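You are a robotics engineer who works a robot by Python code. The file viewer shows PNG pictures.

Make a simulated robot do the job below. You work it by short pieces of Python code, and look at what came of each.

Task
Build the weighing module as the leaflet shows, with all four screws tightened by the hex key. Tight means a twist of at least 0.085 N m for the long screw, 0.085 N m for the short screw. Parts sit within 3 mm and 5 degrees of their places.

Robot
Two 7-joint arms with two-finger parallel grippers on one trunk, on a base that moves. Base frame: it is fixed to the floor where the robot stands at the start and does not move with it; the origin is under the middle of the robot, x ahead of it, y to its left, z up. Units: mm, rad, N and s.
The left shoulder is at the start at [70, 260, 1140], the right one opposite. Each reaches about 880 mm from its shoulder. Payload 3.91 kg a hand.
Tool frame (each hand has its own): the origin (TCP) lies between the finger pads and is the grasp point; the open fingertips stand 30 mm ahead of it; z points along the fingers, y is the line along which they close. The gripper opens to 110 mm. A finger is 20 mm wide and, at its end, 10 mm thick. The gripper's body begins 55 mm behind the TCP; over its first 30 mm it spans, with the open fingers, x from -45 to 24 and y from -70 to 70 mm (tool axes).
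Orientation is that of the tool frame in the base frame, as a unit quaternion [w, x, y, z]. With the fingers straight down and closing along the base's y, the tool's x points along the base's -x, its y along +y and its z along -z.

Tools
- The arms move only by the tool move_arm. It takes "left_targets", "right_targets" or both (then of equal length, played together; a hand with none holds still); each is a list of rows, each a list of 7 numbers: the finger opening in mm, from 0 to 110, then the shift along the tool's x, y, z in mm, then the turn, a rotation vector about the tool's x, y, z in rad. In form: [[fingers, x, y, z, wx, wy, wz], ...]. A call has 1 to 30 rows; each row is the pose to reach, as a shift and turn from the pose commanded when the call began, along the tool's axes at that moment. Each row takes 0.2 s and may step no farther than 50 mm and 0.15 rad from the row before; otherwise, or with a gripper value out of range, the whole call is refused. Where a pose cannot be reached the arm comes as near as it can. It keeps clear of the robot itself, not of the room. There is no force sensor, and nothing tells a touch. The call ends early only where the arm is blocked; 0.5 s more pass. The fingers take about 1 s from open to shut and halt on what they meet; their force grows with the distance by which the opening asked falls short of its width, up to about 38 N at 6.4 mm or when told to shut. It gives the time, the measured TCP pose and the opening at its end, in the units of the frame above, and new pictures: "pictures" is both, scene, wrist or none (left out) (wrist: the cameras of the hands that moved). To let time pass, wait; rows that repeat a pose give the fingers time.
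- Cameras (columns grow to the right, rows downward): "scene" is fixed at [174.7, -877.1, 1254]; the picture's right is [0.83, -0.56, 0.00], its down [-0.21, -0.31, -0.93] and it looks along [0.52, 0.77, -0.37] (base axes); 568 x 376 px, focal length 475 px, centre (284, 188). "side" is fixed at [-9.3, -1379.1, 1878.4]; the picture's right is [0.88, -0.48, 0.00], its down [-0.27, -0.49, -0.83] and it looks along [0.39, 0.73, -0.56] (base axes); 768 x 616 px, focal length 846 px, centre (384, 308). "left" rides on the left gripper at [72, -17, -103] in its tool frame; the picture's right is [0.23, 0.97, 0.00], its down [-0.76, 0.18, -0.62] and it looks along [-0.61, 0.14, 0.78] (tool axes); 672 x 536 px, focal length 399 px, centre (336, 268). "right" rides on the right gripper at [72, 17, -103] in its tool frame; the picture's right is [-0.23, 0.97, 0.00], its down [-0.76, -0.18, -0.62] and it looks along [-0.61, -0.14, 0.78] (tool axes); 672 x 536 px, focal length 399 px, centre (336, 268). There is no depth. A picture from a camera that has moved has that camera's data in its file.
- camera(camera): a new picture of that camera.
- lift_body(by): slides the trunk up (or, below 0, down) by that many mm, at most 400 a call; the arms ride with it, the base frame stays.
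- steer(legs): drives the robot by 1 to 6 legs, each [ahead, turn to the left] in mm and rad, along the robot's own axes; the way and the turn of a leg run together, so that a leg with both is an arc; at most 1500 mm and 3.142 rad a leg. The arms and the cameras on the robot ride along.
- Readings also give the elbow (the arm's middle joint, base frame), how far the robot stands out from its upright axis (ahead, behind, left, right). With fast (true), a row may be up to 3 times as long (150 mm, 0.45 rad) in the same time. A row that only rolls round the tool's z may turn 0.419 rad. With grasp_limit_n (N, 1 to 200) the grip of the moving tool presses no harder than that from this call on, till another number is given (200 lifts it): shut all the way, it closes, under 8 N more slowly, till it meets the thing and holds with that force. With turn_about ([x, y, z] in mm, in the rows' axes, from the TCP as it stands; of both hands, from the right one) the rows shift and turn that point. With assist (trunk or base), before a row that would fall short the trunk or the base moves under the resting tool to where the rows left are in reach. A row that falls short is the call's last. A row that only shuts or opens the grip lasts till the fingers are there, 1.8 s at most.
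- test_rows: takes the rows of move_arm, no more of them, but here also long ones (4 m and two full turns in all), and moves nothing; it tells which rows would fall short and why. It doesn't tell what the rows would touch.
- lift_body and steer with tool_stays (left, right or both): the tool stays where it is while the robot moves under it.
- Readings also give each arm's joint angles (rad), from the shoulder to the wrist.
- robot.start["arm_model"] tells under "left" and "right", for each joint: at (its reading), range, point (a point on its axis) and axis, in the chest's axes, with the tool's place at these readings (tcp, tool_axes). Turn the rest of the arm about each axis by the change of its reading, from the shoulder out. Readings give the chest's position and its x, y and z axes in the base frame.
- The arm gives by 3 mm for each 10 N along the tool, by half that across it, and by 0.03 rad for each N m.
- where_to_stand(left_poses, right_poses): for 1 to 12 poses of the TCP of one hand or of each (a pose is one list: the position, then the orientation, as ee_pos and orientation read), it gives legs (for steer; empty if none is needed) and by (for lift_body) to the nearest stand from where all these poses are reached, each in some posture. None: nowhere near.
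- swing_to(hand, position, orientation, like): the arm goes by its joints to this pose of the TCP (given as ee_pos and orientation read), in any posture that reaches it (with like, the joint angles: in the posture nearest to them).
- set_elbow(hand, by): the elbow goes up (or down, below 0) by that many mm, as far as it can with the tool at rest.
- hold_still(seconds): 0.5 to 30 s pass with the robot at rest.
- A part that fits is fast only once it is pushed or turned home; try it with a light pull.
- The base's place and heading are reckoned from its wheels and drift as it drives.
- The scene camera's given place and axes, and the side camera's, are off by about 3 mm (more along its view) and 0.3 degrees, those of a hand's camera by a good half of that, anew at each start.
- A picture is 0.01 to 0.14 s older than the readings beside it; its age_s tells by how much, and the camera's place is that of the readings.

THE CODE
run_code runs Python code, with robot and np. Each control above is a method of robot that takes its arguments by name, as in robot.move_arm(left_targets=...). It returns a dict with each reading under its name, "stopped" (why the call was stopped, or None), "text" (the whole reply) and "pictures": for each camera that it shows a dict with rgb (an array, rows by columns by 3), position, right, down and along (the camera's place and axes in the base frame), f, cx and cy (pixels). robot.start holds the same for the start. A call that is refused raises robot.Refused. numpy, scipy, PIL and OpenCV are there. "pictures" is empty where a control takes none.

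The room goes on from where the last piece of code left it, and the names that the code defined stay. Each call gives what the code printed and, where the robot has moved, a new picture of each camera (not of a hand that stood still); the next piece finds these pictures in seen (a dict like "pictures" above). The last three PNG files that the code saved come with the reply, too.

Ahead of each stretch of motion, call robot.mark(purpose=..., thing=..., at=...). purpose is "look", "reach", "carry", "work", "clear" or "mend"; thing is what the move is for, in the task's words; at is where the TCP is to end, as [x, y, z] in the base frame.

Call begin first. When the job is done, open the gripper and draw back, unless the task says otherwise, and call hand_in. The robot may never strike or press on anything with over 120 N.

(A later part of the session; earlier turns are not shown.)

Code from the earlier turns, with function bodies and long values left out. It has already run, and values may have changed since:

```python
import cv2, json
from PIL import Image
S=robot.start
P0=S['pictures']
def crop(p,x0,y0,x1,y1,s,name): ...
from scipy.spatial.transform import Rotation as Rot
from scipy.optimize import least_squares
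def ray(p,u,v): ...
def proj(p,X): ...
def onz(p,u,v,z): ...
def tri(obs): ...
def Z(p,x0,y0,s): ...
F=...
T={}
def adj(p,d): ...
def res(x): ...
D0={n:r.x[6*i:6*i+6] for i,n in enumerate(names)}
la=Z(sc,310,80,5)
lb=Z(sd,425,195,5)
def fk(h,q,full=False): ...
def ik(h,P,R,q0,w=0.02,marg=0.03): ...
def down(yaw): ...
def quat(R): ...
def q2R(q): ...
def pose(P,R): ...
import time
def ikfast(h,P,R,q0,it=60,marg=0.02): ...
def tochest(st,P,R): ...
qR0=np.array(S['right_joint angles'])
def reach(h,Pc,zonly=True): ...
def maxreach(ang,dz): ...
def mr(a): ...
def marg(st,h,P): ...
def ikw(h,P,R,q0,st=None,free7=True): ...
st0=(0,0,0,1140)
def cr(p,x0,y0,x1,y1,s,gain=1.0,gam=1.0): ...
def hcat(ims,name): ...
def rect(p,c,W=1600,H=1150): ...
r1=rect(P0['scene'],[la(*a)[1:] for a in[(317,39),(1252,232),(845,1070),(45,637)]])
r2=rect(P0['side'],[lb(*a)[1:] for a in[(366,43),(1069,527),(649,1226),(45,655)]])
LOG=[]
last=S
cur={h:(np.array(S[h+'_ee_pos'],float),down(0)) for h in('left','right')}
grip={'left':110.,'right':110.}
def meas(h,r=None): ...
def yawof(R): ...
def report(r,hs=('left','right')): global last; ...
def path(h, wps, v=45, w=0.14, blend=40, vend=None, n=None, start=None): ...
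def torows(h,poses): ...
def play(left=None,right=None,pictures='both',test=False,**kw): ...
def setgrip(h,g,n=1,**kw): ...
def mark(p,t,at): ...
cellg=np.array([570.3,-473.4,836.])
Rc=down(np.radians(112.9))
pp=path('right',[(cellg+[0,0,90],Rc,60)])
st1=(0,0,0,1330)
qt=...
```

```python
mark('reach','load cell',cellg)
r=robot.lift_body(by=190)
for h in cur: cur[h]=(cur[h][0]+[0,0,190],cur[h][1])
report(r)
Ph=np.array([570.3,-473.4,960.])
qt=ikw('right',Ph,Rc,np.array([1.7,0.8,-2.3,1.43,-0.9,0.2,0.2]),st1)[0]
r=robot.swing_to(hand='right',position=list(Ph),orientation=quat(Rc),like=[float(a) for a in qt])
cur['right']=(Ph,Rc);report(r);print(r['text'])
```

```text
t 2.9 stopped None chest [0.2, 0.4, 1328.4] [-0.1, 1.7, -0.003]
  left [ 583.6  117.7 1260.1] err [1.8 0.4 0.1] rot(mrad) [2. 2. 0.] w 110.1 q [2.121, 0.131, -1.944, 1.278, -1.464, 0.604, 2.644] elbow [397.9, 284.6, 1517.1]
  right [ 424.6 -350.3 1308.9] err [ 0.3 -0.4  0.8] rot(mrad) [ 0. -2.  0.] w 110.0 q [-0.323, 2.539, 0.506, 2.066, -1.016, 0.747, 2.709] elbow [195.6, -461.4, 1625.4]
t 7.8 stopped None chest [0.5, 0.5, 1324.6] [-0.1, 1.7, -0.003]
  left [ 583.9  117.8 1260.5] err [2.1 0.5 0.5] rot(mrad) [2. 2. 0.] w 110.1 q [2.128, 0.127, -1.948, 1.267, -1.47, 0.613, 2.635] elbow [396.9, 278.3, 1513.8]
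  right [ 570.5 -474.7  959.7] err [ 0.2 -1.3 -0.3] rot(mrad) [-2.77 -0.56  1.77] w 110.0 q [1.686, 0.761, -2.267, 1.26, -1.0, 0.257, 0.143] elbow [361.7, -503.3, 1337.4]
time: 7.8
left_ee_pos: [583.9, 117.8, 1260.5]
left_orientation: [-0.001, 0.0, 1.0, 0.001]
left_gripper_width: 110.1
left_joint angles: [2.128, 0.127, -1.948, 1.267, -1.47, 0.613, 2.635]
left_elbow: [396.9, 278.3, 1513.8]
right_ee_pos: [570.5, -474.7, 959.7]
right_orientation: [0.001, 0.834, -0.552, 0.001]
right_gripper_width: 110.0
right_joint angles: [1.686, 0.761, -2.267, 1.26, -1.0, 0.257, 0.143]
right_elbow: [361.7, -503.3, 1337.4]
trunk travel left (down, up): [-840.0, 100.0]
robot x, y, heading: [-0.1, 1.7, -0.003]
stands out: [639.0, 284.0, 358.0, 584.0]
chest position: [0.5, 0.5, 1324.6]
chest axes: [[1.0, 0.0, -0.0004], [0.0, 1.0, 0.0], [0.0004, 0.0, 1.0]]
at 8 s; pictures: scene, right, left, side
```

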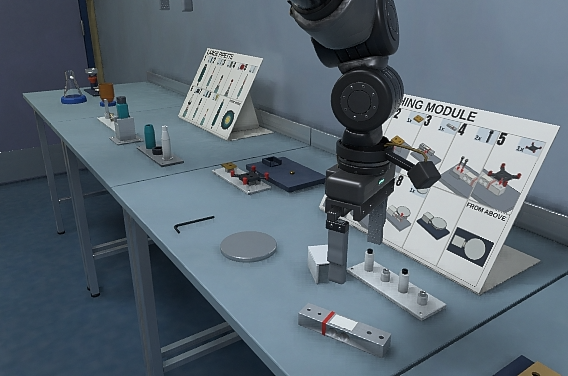

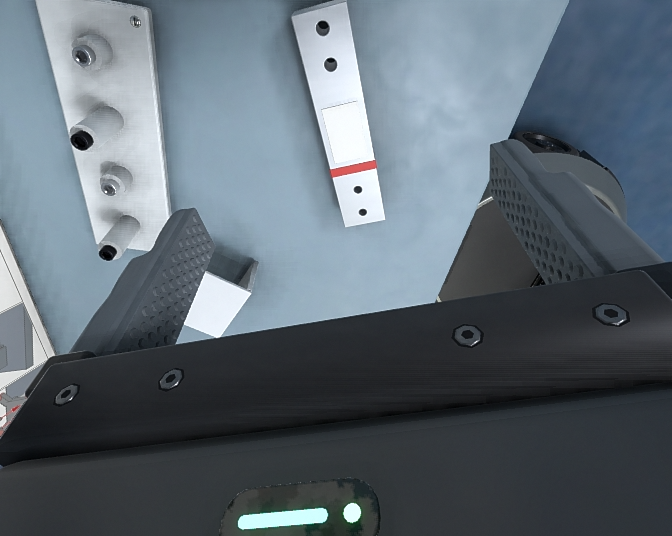

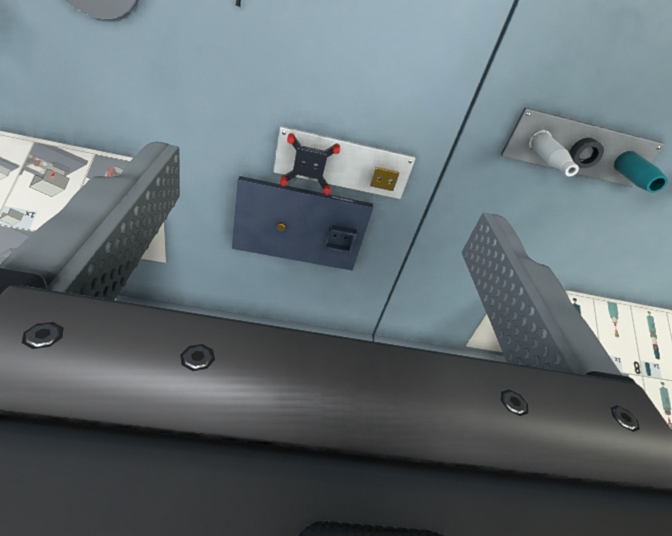

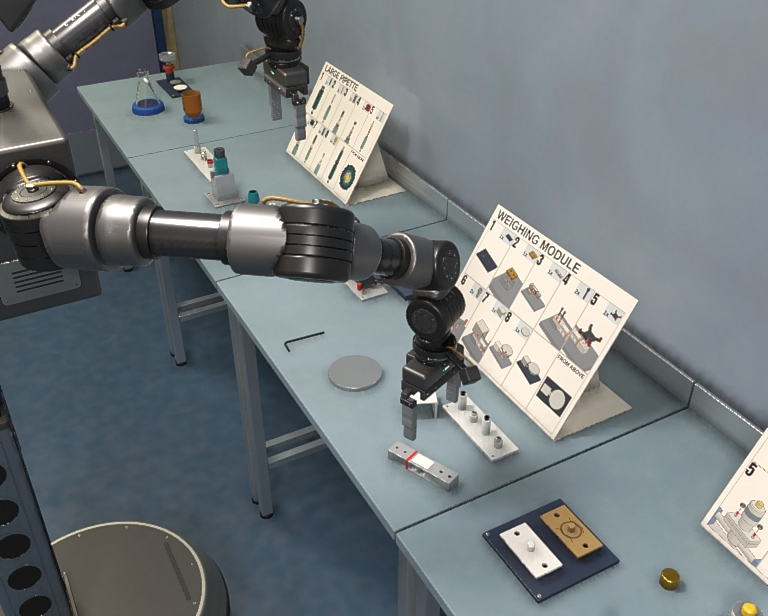

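```python
PIC={'0':P0,'1':dict(seen)}
def camrel(h,p,P,R):
    Rc_=np.array([p['right'],p['down'],p['along']],float).T
    return R.T@(np.array(p['position'])-P),R.T@Rc_
for h in('left','right'):
    a=camrel(h,P0[h],*meas(h,S));b=camrel(h,seen[h],*meas(h));c=camrel(h,seen[h],*cur[h])
    print(h,a[0],b[0],c[0]);print(Rot.from_matrix(b[1]@a[1].T).as_rotvec()*1000,Rot.from_matrix(c[1]@a[1].T).as_rotvec()*1000)
    print(np.round(a[1].T,4).tolist())
    for i in range(2):
        rr=robot.camera(camera=h);print(rr['pictures'][h]['position'],rr['pictures'][h]['along'],list(rr.keys()))
def view(p,x0,y0,x1,y1,s,pts=None,gain=1.0,gam=1.0,grid=0):
    im=np.ascontiguousarray(cr(p,x0,y0,x1,y1,s,gain,gam))
    if grid:
        for u in range((x0//grid+1)*grid,x1,grid):
            cv2.line(im,(int((u-x0)*s),0),(int((u-x0)*s),8),(255,255,0),1);cv2.putText(im,str(u),(int((u-x0)*s)-12,22),0,0.4,(255,255,0),1)
        for v in range((y0//grid+1)*grid,y1,grid):
            cv2.line(im,(0,int((v-y0)*s)),(8,int((v-y0)*s)),(255,255,0),1);cv2.putText(im,str(v),(10,int((v-y0)*s)+4),0,0.4,(255,255,0),1)
    if pts is not None:
        for u,v in np.array(pts).reshape(-1,2):
            cv2.circle(im,(int(round(((u-x0)*s-0.5)*16)),int(round(((v-y0)*s-0.5)*16))),40,(0,255,0),-1,cv2.LINE_AA,4)
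    return im
def save(im,n='a.png'): Image.fromarray(im).save(n)
pr=adj(seen['right'],D0['right'])
ks=[k for k in T if k.startswith(('cell','long','short','cover','rack'))]
save(view(pr,30,0,400,345,4,proj(pr,np.array([T[k] for k in ks]))))
pl=adj(seen['left'],D0['left'])
ks=[k for k in T if k.startswith(('sp','base','stop','pocket'))]
save(view(pl,225,115,425,280,6,proj(pl,np.array([T[k] for k in ks])),gain=1.4),'b.png')
```

```text
left [  71.8   -17.   -102.19] [  73.11  -16.39 -102.49] [  70.8  -16.1 -103.1]
[-0.47  2.23 -2.63] [-2.47  4.22 -2.63]
[[0.2264, 0.9741, 0.0028], [-0.7599, 0.1784, -0.6252], [-0.6095, 0.1394, 0.7805]]
[ 511.   101.2 1363.1] [ 0.61  0.14 -0.78] ['stopped', 'text', 'taken', 'pictures']
[ 511.   101.2 1363.1] [ 0.61  0.14 -0.78] ['stopped', 'text', 'taken', 'pictures']
right [  73.59   17.7  -103.55] [  71.54   16.73 -103.99] [  72.56   16.86 -103.9 ]
[-1.86 -2.89 -0.93] [-2.42 -0.12 -2.69]
[[-0.2277, 0.9738, 0.0008], [-0.7634, -0.178, -0.6209], [-0.6044, -0.1419, 0.7838]]
[ 583.  -546.8 1063.9] [-0.11  0.61 -0.78] ['stopped', 'text', 'taken', 'pictures']
[ 583.  -546.8 1063.9] [-0.11  0.61 -0.78] ['stopped', 'text', 'taken', 'pictures']
at 8 s; pictures: a.png, b.png
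```

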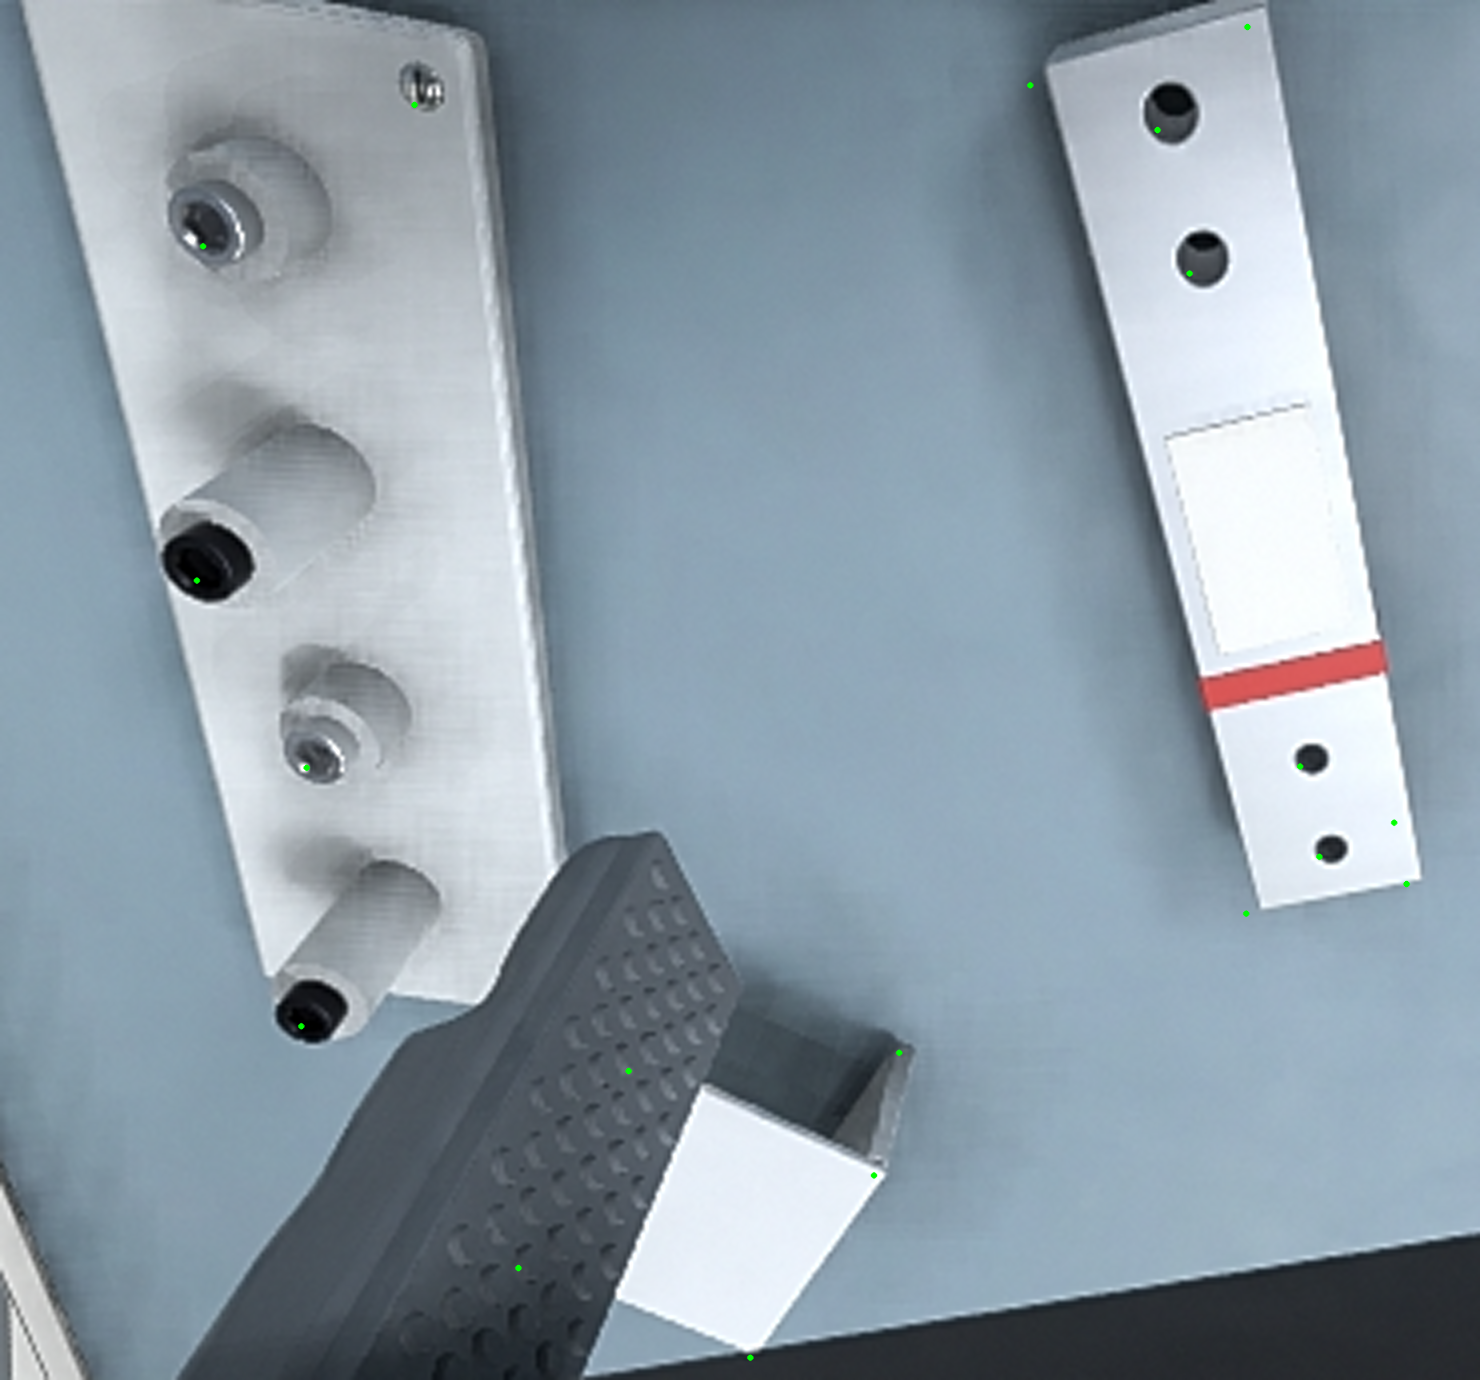

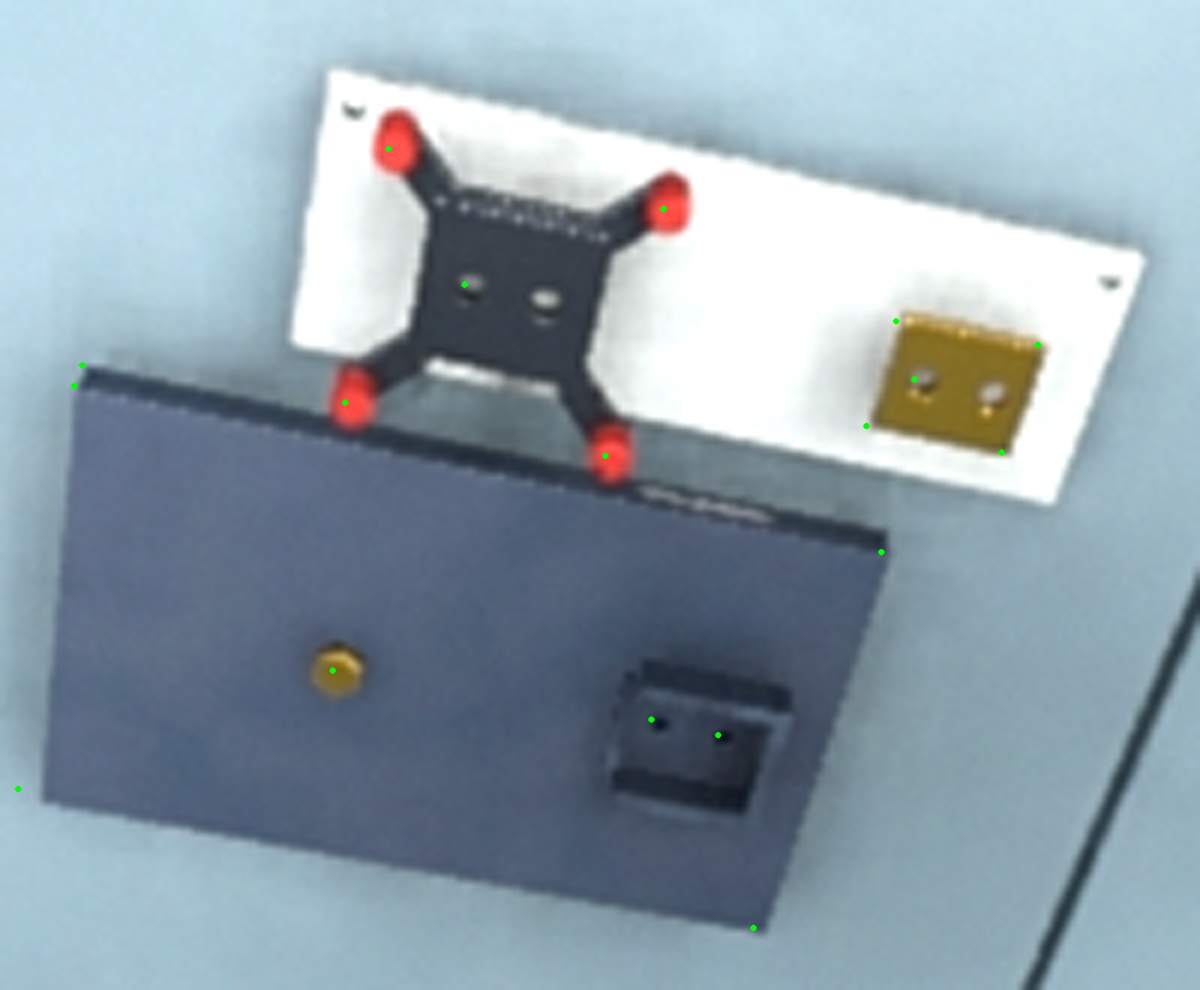

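```python
from scipy.sparse import lil_matrix
def nomR(s):
    al=np.array([-0.6065,-0.1415*s,0.7825]);al/=np.linalg.norm(al)
    ri=np.cross([0,0,-1.],al);ri=ri/np.linalg.norm(ri)
    if ri[1]<0: ri=-ri
    return np.array([ri,np.cross(al,ri),al]).T
NOM={'left':(np.array([72.3,-16.9,-103.1]),nomR(-1)),'right':(np.array([72.3,16.9,-103.1]),nomR(1))}
print(NOM['right'][1].T.round(4).tolist())
V={}   # views
def addview(name,h,p,r=None,cmd=None,ep=0,w=1.0):
    if h in('scene','side'): V[name]=dict(h=h,p=p);return
    Rc_=np.array([p['right'],p['down'],p['along']],float).T
    Rt=Rot.from_matrix(Rc_@NOM[h][1].T);Pt=np.array(p['position'])-Rt.as_matrix()@NOM[h][0]
    Ps=[Pt];Rs=[Rt.as_matrix()]
    if r is not None: a=meas(h,r);Ps.append(a[0]);Rs.append(a[1])
    if cmd is not None: Ps.append(cmd[0]);Rs.append(cmd[1])
    V[name]=dict(h=h,p=p,P=np.mean(Ps,0),R=Rot.from_matrix(Rs).mean().as_matrix(),ep=ep,w=w,cmd=cmd,all=Ps,g=(r or last)[h+'_gripper_width'])
addview('sc','scene',P0['scene']);addview('sd','side',P0['side'])
addview('L0','left',P0['left'],S);addview('R0','right',P0['right'],S)
addview('L1','left',seen['left'],last);addview('R1','right',seen['right'],last,cur['right'])
OBS={}
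vn={id(P0['scene']):'sc',id(P0['side']):'sd',id(P0['left']):'L0',id(P0['right']):'R0'}
ren={'cell h1(red end outer)':'cell h1'}
for k,o in F.items():
    if k in('spacer c1','spacer c2','spacer c4','spacer c3','keybend','keyshort','pocket h1','pocket h2','base c3','base c4'): continue
    for p,u,v in o: OBS[(vn[id(p)],ren.get(k,k))]=(u,v,0.3)
def clicks(view_,x0,y0,s,d,sig=0.3):
    for k,(a,b) in d.items(): OBS[(view_,k)]=(x0+a/s,y0+b/s,sig)
clicks('R1',30,0,4,{'cell h4':(1171,113),'cell h3':(1202,258),'cell h2':(1311,758),'cell h1':(1331,849),'cell c3':(1047,68),'cell c4':(1267,8),'cell c2':(1261,910),'cell c1':(1422,879),'rack hole':(421,87),'short2':(203,226),'long2':(196,568),'short1':(314,761),'long1':(305,1020),'cover4':(886,1172),'cover1':(752,1355)},0.4)
clicks('L1',225,115,6,{'stop':(337,674),'base c1':(79,388),'base c2':(888,553),'base c3':(763,934),'base c4':(42,801),'base c1low':(86,366),'sp1':(395,152),'sp2':(667,213),'sp3':(609,461),'sp4':(351,408),'sph1':(470,290),'sph2':(545,303),'spacer h1':(923,385),'spacer h2':(991,397),'spacer c1':(902,322),'spacer c2':(873,427),'spacer c3':(1008,454),'spacer c4':(1043,350)})
clicks('L0',190,180,5,{'sph2':(596,314),'spacer h2':(1097,405),'spacer c1':(998,326),'spacer c2':(962,430),'spacer c3':(1113,458),'spacer c4':(1158,353)})
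clicks('sc',160,140,7,{'base c3':(868,118),'base c4':(1182,262)},0.6);clicks('sd',270,230,6,{'base c3':(832,80),'base c4':(1100,316)},0.6)
PT={ren.get(k,k):v.copy() for k,v in T.items()};PT['sph2']=T['sph1']+[0,18,0];PT['spacer h2']=T['spacer h1']+[0,18,0]
MNT={h:np.zeros(6) for h in('left','right','scene','side')};DV={};EP={0:np.zeros(6)}
LEVEL=[(['cell h1','cell h2','cell h3','cell h4','cell c1','cell c2','cell c3','cell c4'],0.3),(['base c1','base c2','base c3','base c4'],0.3),(['sp1','sp2','sp3','sp4'],0.2),(['spacer h1','spacer h2','spacer c1','spacer c2','spacer c3','spacer c4'],0.3),(['cover1','cover2','cover3','cover4'],0.3),(['long1','long2'],0.1),(['short1','short2'],0.1),(['sph1','sph2'],0.1)]
EXTRA=[]
def rv2R(v):
    t=np.sqrt(v@v)
    if t<1e-12:return np.eye(3)
    K=np.array([[0,-v[2],v[1]],[v[2],0,-v[0]],[-v[1],v[0],0]])/t
    return np.eye(3)+np.sin(t)*K+(1-np.cos(t))*K@K
def epT(e):
    c=np.array([750.,0,850]);R=rv2R(e[3:]/1000);return R,c+e[:3]-R@c
def toolof(n,dv=None,ep=None):
    v=V[n];dv=DV.get(n,np.zeros(6)) if dv is None else dv;e=EP[v['ep']] if ep is None else ep
    Re,te=epT(e);return Re@(v['P']+dv[:3])+te,Re@rv2R(dv[3:]/1000)@v['R']
def mount(h,m=None):
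    m=MNT[h] if m is None else m
    return NOM[h][0]+m[:3],NOM[h][1]@rv2R(m[3:]/1000)
def mkcam(p,o,R): return dict(rgb=p['rgb'],position=o,right=R[:,0],down=R[:,1],along=R[:,2],f=p['f'],cx=p['cx'],cy=p['cy'])
def cam(n,m=None,dv=None,ep=None):
    v=V[n];h=v['h'];m=MNT[h] if m is None else m
    if h in('scene','side'):
        p=v['p'];R=np.array([p['right'],p['down'],p['along']],float).T
        return mkcam(p,p['position']+R@m[:3],R@rv2R(m[3:]/1000))
    P,R=toolof(n,dv,ep);t,Rm=mount(h,m)
    return mkcam(v['p'],P+R@t,R@Rm)
def tcam(n,m=None):
    t,Rm=mount(V[n]['h'],m);return mkcam(V[n]['p'],t,Rm)
def BA(show=(),thr=2.5):
    obs=[(n,k,o) for (n,k),o in OBS.items()]
    pts=sorted({k for _,k,_ in obs});vs=sorted({n for n,_,_ in obs if 'P' in V[n]});eps=[e for e in EP if e!=0]
    blocks=[('m',h,MNT[h]) for h in MNT]+[('v',n,DV.get(n,np.zeros(6))) for n in vs]+[('e',e,EP[e]) for e in eps]+[('p',k,PT[k]) for k in pts]
    ix={};i=0
    for a,b,c in blocks: ix[a,b]=slice(i,i+len(c));i+=len(c)
    x0=np.concatenate([c for _,_,c in blocks]).astype(float)
    byv={}
    for n,k,o in obs: byv.setdefault(n,[]).append((k,o))
    def f(x,det=False):
        r=[];g=lambda k:x[ix['p',k]]
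        for n,l in byv.items():
            v=V[n];m=x[ix['m',v['h']]]
            c=cam(n,m) if 'P' not in v else cam(n,m,x[ix['v',n]],x[ix['e',v['ep']]] if v['ep'] else EP[0])
            o=np.array([a[1] for a in l]);X=np.array([g(a[0]) for a in l])
            e=(proj(c,X)-o[:,:2])/o[:,2:]
            r.append(e.ravel())
            if det:
                for a,ee in zip(l,e):
                    if np.abs(ee).max()>thr: print('  big',n,a[0],ee*a[1][2])
        for h in MNT:
            s=1 if h in('scene','side') else 0.55
            r.append(x[ix['m',h]]/(s*np.array([3,3,5 if s==1 else 3,5.2,5.2,5.2])))
        for n in vs: r.append(x[ix['v',n]]/np.array([.45,.45,.45,1.3,1.3,1.3])*V[n]['w'])
        for e in eps: r.append(x[ix['e',e]]/np.array([15,15,0.7,1,1,25]))
        for ks,s in LEVEL:
            z=np.array([g(k)[2] for k in ks if('p',k) in ix])
            if len(z)>1: r.append((z-z.mean())/s)
        for fn in EXTRA: r.append(np.atleast_1d(fn(g,{h:x[ix['m',h]] for h in MNT})))
        r.append(np.concatenate([(g(k)-PT[k])/300 for k in pts]))
        return np.concatenate(r)
    x=x0
    for it in range(5):
        r0=f(x);J=np.array([(f(x+1e-3*np.eye(1,len(x),i)[0])-r0)/1e-3 for i in range(len(x))]).T
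        w=1/np.sqrt(np.maximum(1,np.abs(r0)/2)) if it>0 else np.ones(len(r0))
        H=(J*w[:,None]).T@(J*w[:,None]);dx=np.linalg.solve(H,-(J.T@(r0*w*w)));x=x+dx
        if np.abs(dx).max()<0.03 and it>0:break
    r0=f(x,True);sg=np.sqrt(np.diag(np.linalg.inv(H)))
    print('chi2',r0@r0,'n',len(r0)-3*len(pts),'par',len(x))
    for a,b,_ in blocks: {'m':MNT,'v':DV,'e':EP,'p':PT}[a][b]=x[ix[a,b]].copy()
    for h in('left','right'): print(h,MNT[h],'+-',sg[ix['m',h]])
    for e in eps: print('ep',e,EP[e])
    for k in pts:
        if k.startswith(tuple(show)): print(k,PT[k],'+-',sg[ix['p',k]])
    return
t=time.time();BA(('',));print(time.time()-t,DV)
```

```text
[[-0.2272, 0.9738, 0.0], [-0.762, -0.1778, -0.6227], [-0.6064, -0.1415, 0.7824]]
chi2 95.05569469448989 n 352 par 165
left [-1.22 -0.36  0.58  2.77 -0.7  -2.26] +- [1.16 1.47 1.37 2.09 2.3  1.95]
right [ 0.48 -2.   -0.79 -1.39 -0.53 -1.13] +- [0.76 0.74 1.24 1.67 1.84 1.76]
base c1 [803.33  19.37 816.02] +- [1.35 1.67 1.75]
base c1low [803.03  19.09 804.78] +- [1.35 1.68 1.75]
base c2 [802.17 227.34 815.99] +- [1.51 2.07 1.79]
base c3 [931.38 228.02 816.06] +- [1.85 2.21 1.8 ]
base c4 [931.71  19.5  816.01] +- [1.69 1.85 1.79]
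cell c1 [ 524.62 -404.51  819.56] +- [0.51 0.53 1.57]
cell c1 low [ 525.29 -404.57  797.39] +- [0.58 0.57 1.66]
cell c2 [ 551.87 -393.44  819.75] +- [0.52 0.53 1.57]
cell c3 [ 603.39 -515.83  819.69] +- [0.6  0.63 1.59]
cell c4 [ 576.36 -527.15  819.6 ] +- [0.58 0.64 1.58]
cell h1 [ 541.88 -407.83  819.82] +- [0.51 0.53 1.57]
cell h2 [ 548.88 -424.55  819.76] +- [0.52 0.54 1.57]
cell h3 [ 579.64 -497.1   819.77] +- [0.57 0.6  1.58]
cell h4 [ 586.57 -513.62  819.79] +- [0.58 0.63 1.58]
cover1 [ 638.58 -277.48  837.76] +- [0.66 0.63 1.57]
cover2 [ 683.87 -296.88  837.85] +- [0.81 0.66 1.58]
cover3 [ 659.17 -352.77  837.92] +- [0.73 0.6  1.58]
cover4 [ 613.72 -334.3   837.83] +- [0.59 0.56 1.56]
cover4low [ 615.58 -333.34  798.32] +- [0.74 0.63 1.72]
keytip [587.17  -0.85 801.66] +- [1.05 1.54 1.62]
long1 [ 711.58 -359.44  845.29] +- [0.76 0.65 1.59]
long2 [ 712.24 -439.2   845.29] +- [0.76 0.65 1.59]
rack c [ 742.58 -503.01  804.68] +- [0.98 0.79 1.75]
rack hole [ 689.15 -497.09  806.83] +- [0.76 0.68 1.71]
short1 [ 711.89 -398.9   825.91] +- [0.77 0.66 1.64]
short2 [ 712.29 -479.02  825.88] +- [0.78 0.67 1.64]
sp1 [717.62  86.28 838.6 ] +- [1.2  1.67 1.66]
sp2 [717.12 148.89 838.63] +- [1.25 1.78 1.67]
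sp3 [780.52 149.39 838.58] +- [1.36 1.83 1.67]
sp4 [781.09  86.13 838.61] +- [1.31 1.72 1.67]
spacer c1 [734.75 210.01 827.31] +- [1.38 1.95 1.87]
spacer c2 [762.92 210.94 827.34] +- [1.44 1.98 1.87]
spacer c3 [762.55 245.7  827.38] +- [1.47 2.08 1.87]
spacer c4 [733.71 245.21 827.31] +- [1.4  2.05 1.87]
spacer h1 [749.16 219.35 827.3 ] +- [1.4  1.99 1.85]
spacer h2 [749.15 237.07 827.41] +- [1.43 2.04 1.87]
sph1 [748.98 108.6  830.32] +- [1.3  1.74 1.74]
sph2 [748.7  126.54 830.33] +- [1.32 1.77 1.74]
stop [866.74  93.95 822.71] +- [1.55 1.83 1.8 ]
0.5607016086578369 {'L0': array([ 0.24,  0.1 ,  0.12, -0.08, -0.13,  0.32]), 'L1': array([-0.15, -0.13, -0.17, -0.42,  0.65, -0.01]), 'R0': array([-0.12, -0.07,  0.29, -0.33, -0.37, -0.48]), 'R1': array([ 0.04,  0.11, -0.23, -0.2 ,  0.1 ,  0.69])}
at 8 s; pictures: none, as the robot has not moved
```

```python
cellg=np.array([570.4,-475.4,836.])
mark('reach','load cell',cellg)
r=play(right=path('right',[(cellg+[0,0,50],Rc,60),(cellg,Rc,46)],v=35))
addview('R2','right',r['pictures']['right'],r,cur['right'])
c=cam('R2');ks=[k for k in PT if k.startswith(('cell','long','short','cover','rack'))]
save(view(c,130,0,540,340,3.5,proj(c,np.array([PT[k] for k in ks]))))
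```

```text
t 9.6 stopped None chest [1.4, -0.6, 1324.0] [-0.1, 1.7, -0.003]
  right [ 570.6 -476.   835. ] err [ 0.2 -0.6 -1. ] rot(mrad) [-2.23  3.88  1.77] w 45.5 q [1.347, 0.658, -2.142, 0.934, -0.883, 0.244, 0.012] elbow [370.2, -469.7, 1238.9]
at 10 s; pictures: scene, right, side, a.png
```

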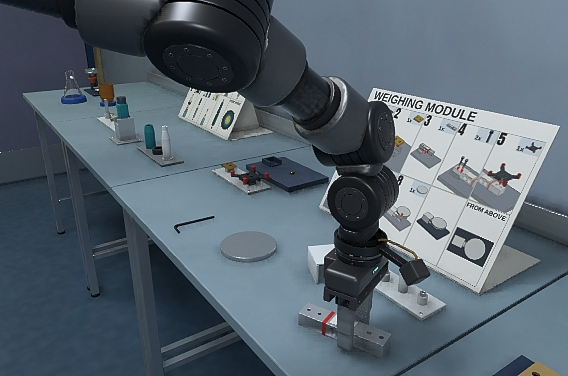

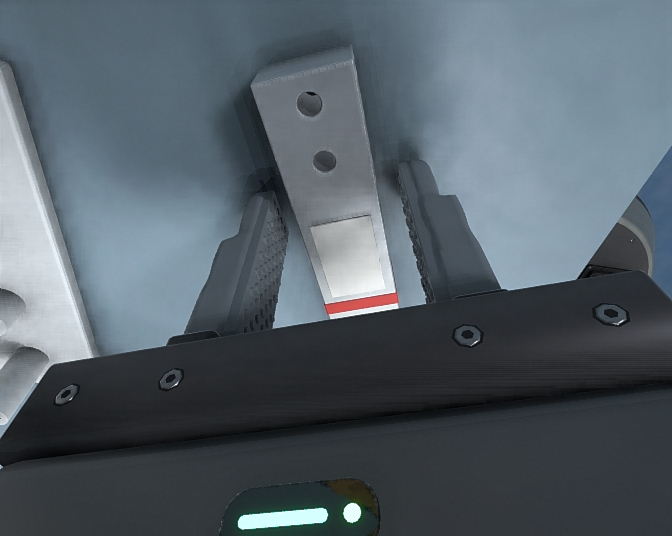

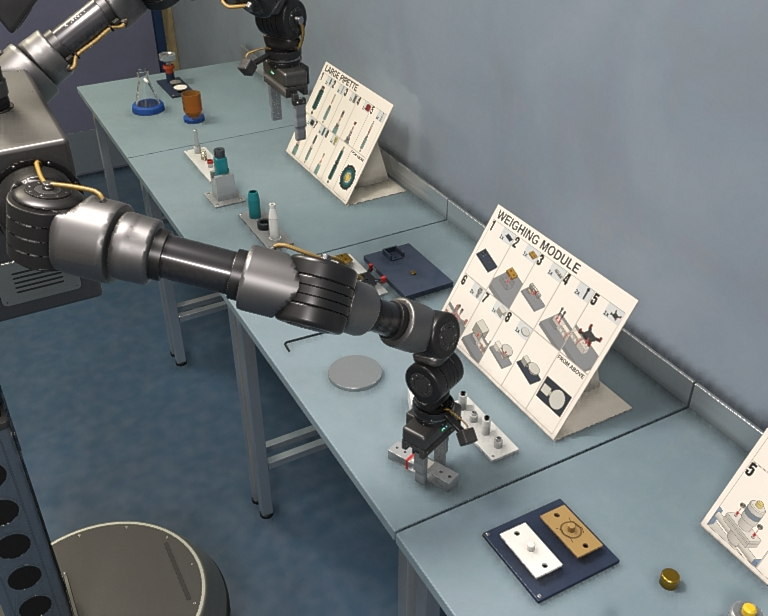

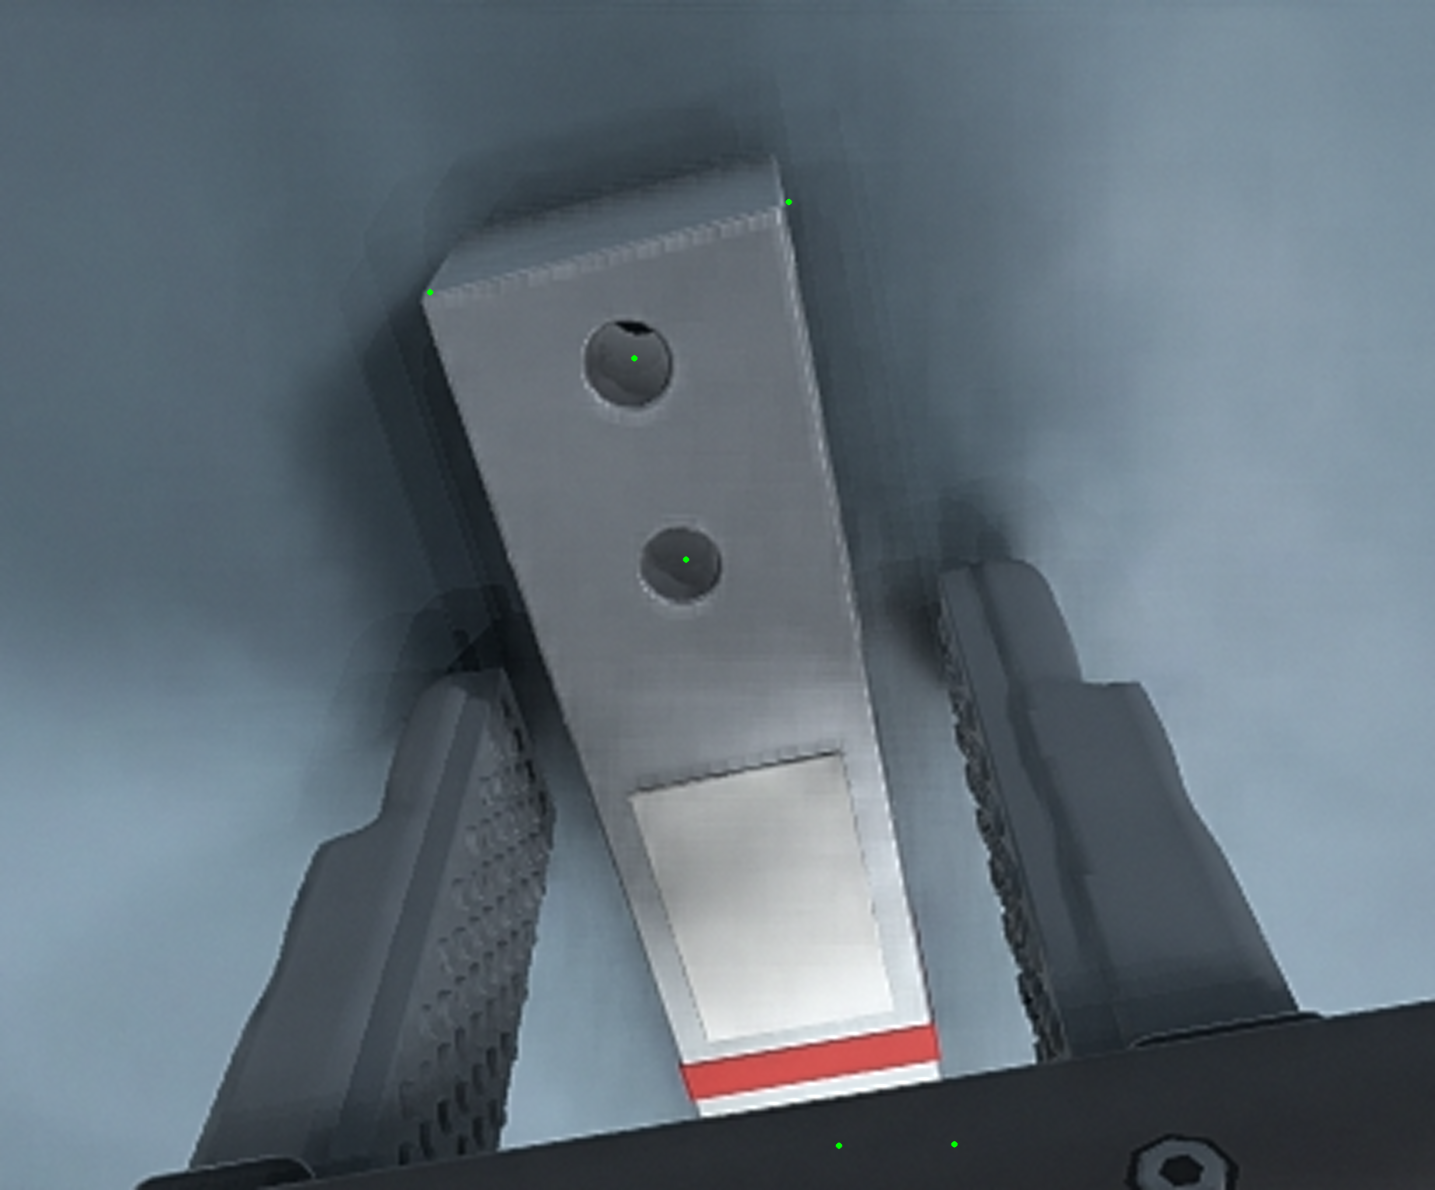

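```python
clicks('R2',130,0,3.5,{'cell h4':(628,364),'cell h3':(681,565)},0.3)
clicks('R2',130,0,3.5,{'cell c3':(422,298),'cell c4':(783,208)},0.8)
BA(('cell h','long'))
tc=tcam('R2')
print(proj(tc,np.array([[10,-22.75,30],[10,22.75,30],[-10,-22.75,30]]))*3.5-[130*3.5,0])
mark('reach','load cell',cellg)
r=setgrip('right',0,pictures='none')
Pcar=np.array([360.,-290,1020])
mark('carry','load cell',Pcar)
pp=path('right',[(cellg+[0,0,70],Rc,0),(Pcar,down(np.radians(200)),0)],v=40,w=0.13)
play(right=pp,test=True)
```

```text
chi2 96.31918629330697 n 366 par 171
left [-1.23 -0.35  0.51  2.72 -0.65 -2.34] +- [1.16 1.47 1.37 2.09 2.3  1.94]
right [ 0.42 -1.75 -0.73 -1.82 -0.85 -1.37] +- [0.72 0.69 1.24 1.59 1.79 1.73]
cell h1 [ 541.93 -407.7   820.17] +- [0.48 0.5  1.49]
cell h2 [ 548.92 -424.41  820.11] +- [0.49 0.51 1.49]
cell h3 [ 579.64 -496.9   820.14] +- [0.52 0.55 1.49]
cell h4 [ 586.61 -513.4   820.15] +- [0.53 0.57 1.51]
long1 [ 711.48 -359.33  845.68] +- [0.71 0.63 1.51]
long2 [ 712.13 -439.04  845.67] +- [0.7  0.62 1.51]
[[508.63 663.16]
 [936.43 571.42]
 [564.29 816.83]]
t 10.8 stopped None chest [1.5, -0.9, 1324.0] [-0.1, 1.7, -0.003]
  right [ 570.  -475.2  836.5] err [-0.4  0.2  0.5] rot(mrad) [-2.23  3.88  1.77] w 29.2 q [1.347, 0.658, -2.14, 0.937, -0.885, 0.241, 0.014] elbow [373.9, -471.5, 1238.3]
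15 rows: every row is in reach
at 11 s; pictures: scene, right, side
```

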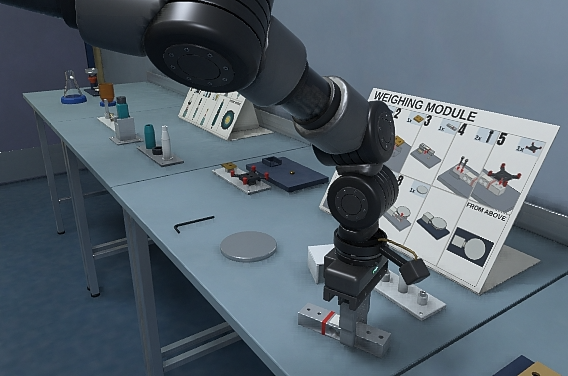

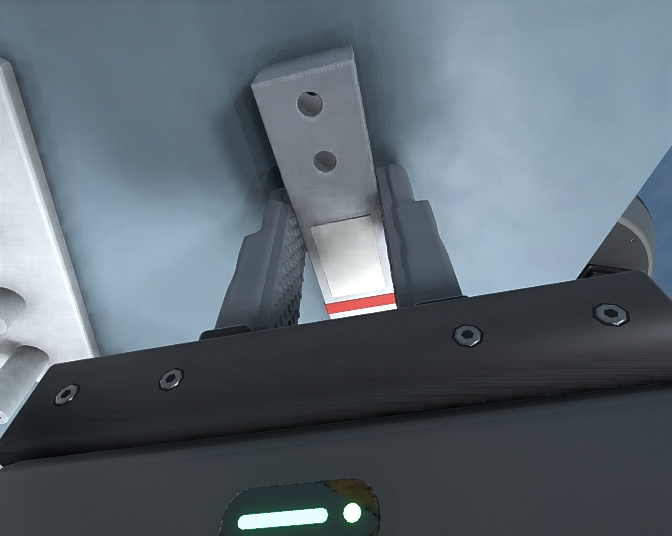

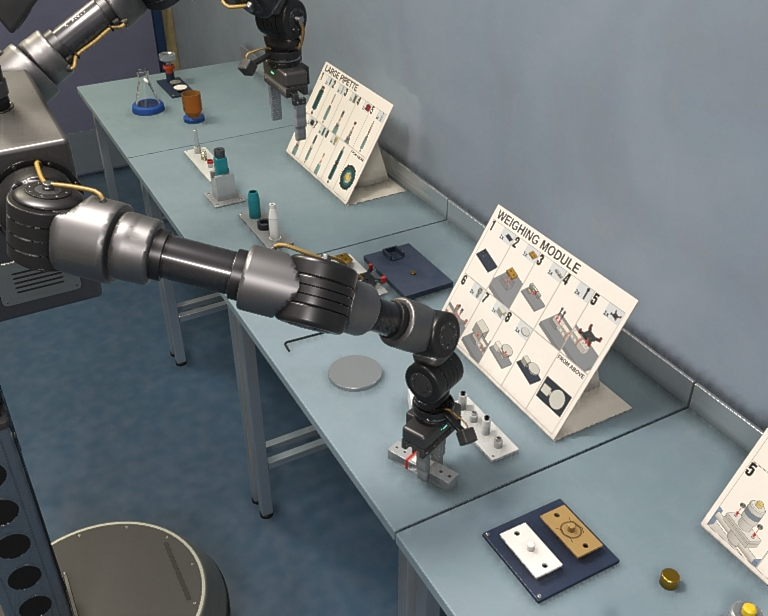

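```python
addview('R2g','right',seen['right'],last,cur['right'])
th=0.38;Rz=Rot.from_euler('z',th).as_matrix();B=np.array([355.,-45,0])
Pcar=np.array([330.,-150,985]);Rcar=down(np.radians(270)-th)
PLh=Rz.T@(np.array([749.,228,975])-B);RLh=down(np.radians(-90)-th);print(PLh)
pr_=path('right',[(cellg+[0,0,80],Rc,0),(Pcar,Rcar,0)],v=40,w=0.135)
pl_=path('left',[(PLh,RLh,50)],n=len(pr_))
play(left=pl_,right=pr_,test=True)
def legs_end(legs):
    x=y=t=0
    for s,a in legs:
        ch=s*np.sinc(a/2/np.pi);x+=ch*np.cos(t+a/2);y+=ch*np.sin(t+a/2);t+=a
    return np.array([x,y,t])
f=least_squares(lambda z:legs_end([[z[0],z[1]],[z[0]*1.3,th-z[1]]])[:2]-B[:2],[150,-0.3]).x;print(f)
```

```text
[467.16 107.38 975.  ]
21 rows: every row is in reach
[159.56  -0.47]
at 11 s; pictures: scene, side
```

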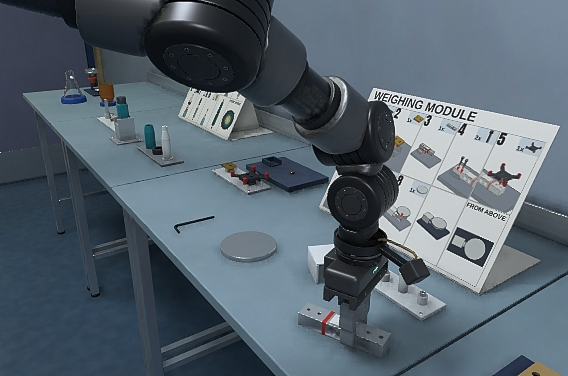

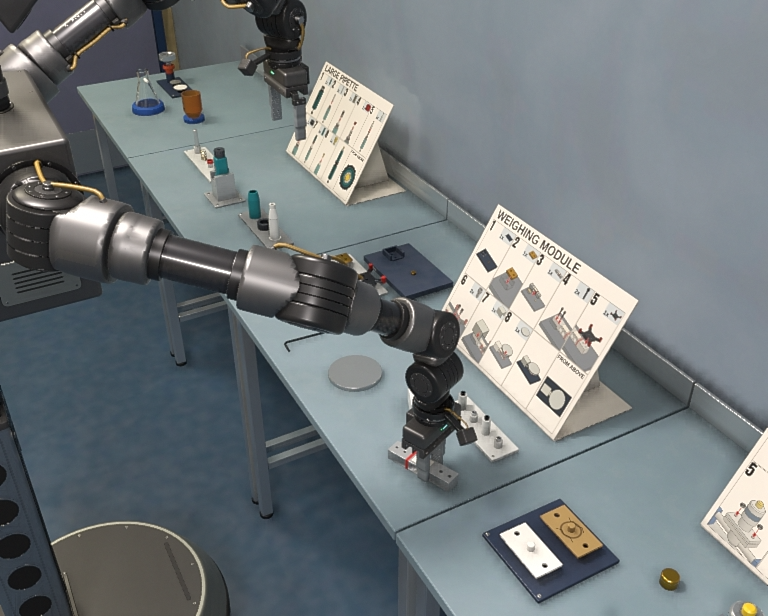

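```python
mark('carry','load cell',Pcar)
r=play(left=pl_,right=pr_)
addview('L2','left',r['pictures']['left'],r,cur['left']);addview('R3','right',r['pictures']['right'],r,cur['right'])
save(np.hstack([r['pictures']['left']['rgb'],r['pictures']['right']['rgb']]))
```

```text
t 15.6 stopped None chest [1.6, -0.9, 1324.3] [-0.1, 1.7, -0.003]
  left [468.2 108.3 976.2] err [1.04 0.92 1.2 ] rot(mrad) [-2.24  3.31  2.96] w 50.0 q [1.782, 0.154, -2.234, 1.857, -0.911, 0.04, 1.267] elbow [442.3, 295.5, 1382.2]
  right [ 331.2 -149.1  984.9] err [ 1.2  0.9 -0.1] rot(mrad) [ 3.31  2.24 -4.25] w 29.2 q [1.658, 0.271, -2.051, 2.395, -1.185, -0.269, -0.707] elbow [442.4, -337.0, 1343.5]
at 16 s; pictures: scene, right, left, side, a.png
```

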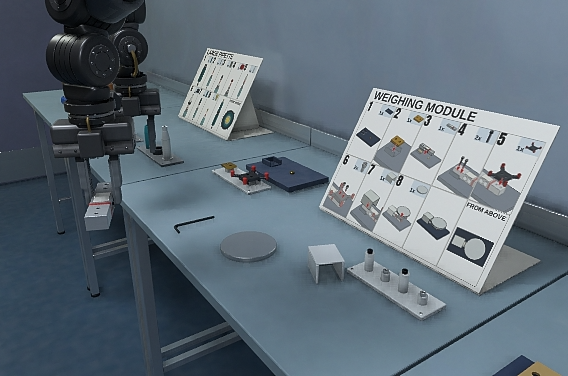

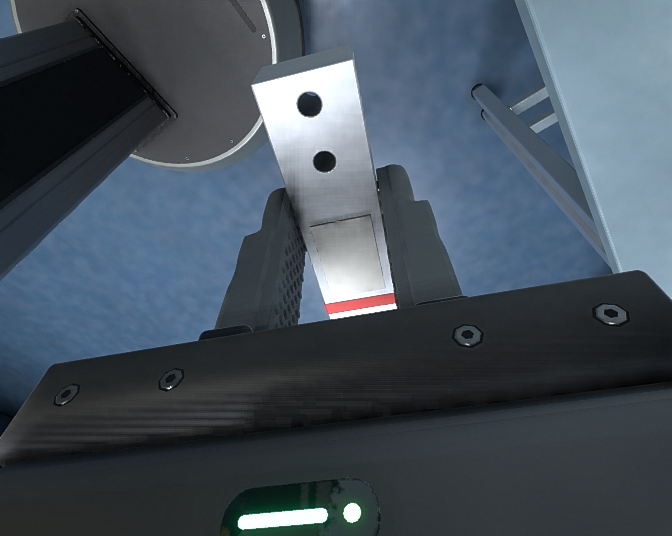

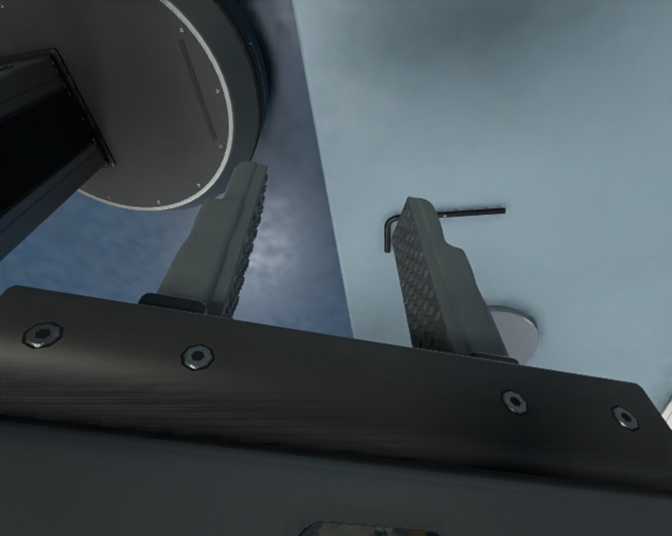

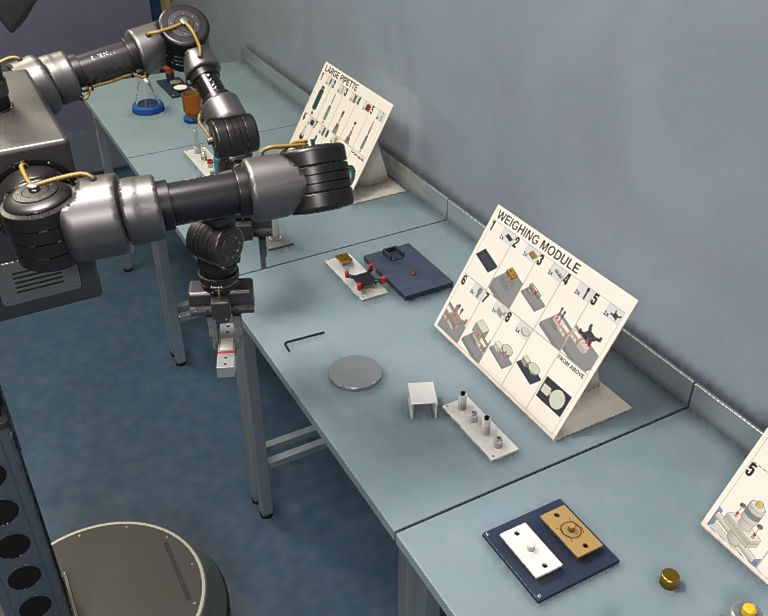

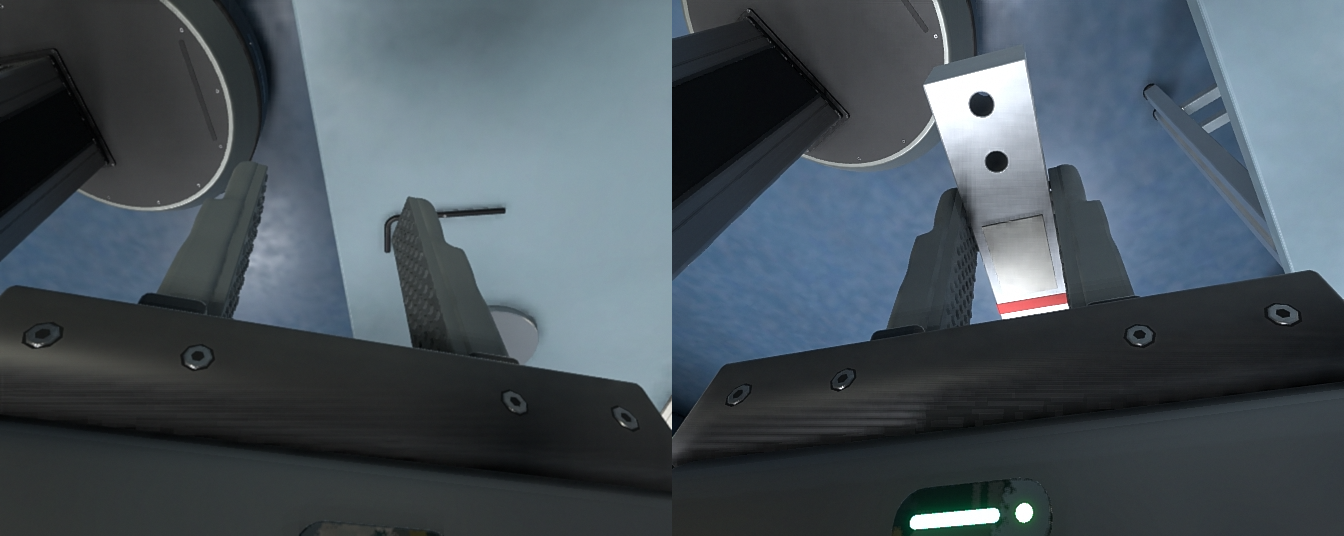

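```python
c=cam('L2');c2=cam('R3')
print(tri([(c,113,163),(c2,176,117)]),tri([(c,55,50),(c2,77,10)]))
print(onz(c,293,0,798),onz(c,353,335,798))
save(view(c,370,185,550,370,7))
```

```text
(array([ -75.31, -117.32,  223.89]), array([ 2.08, -0.2 , -1.98,  0.92])) (array([-66.53, 113.92, 236.23]), array([ 1.74, -0.28, -1.68,  0.89]))
[448.76 161.84 798.  ] [ 448.62 -129.26  798.  ]
at 16 s; pictures: a.png
```

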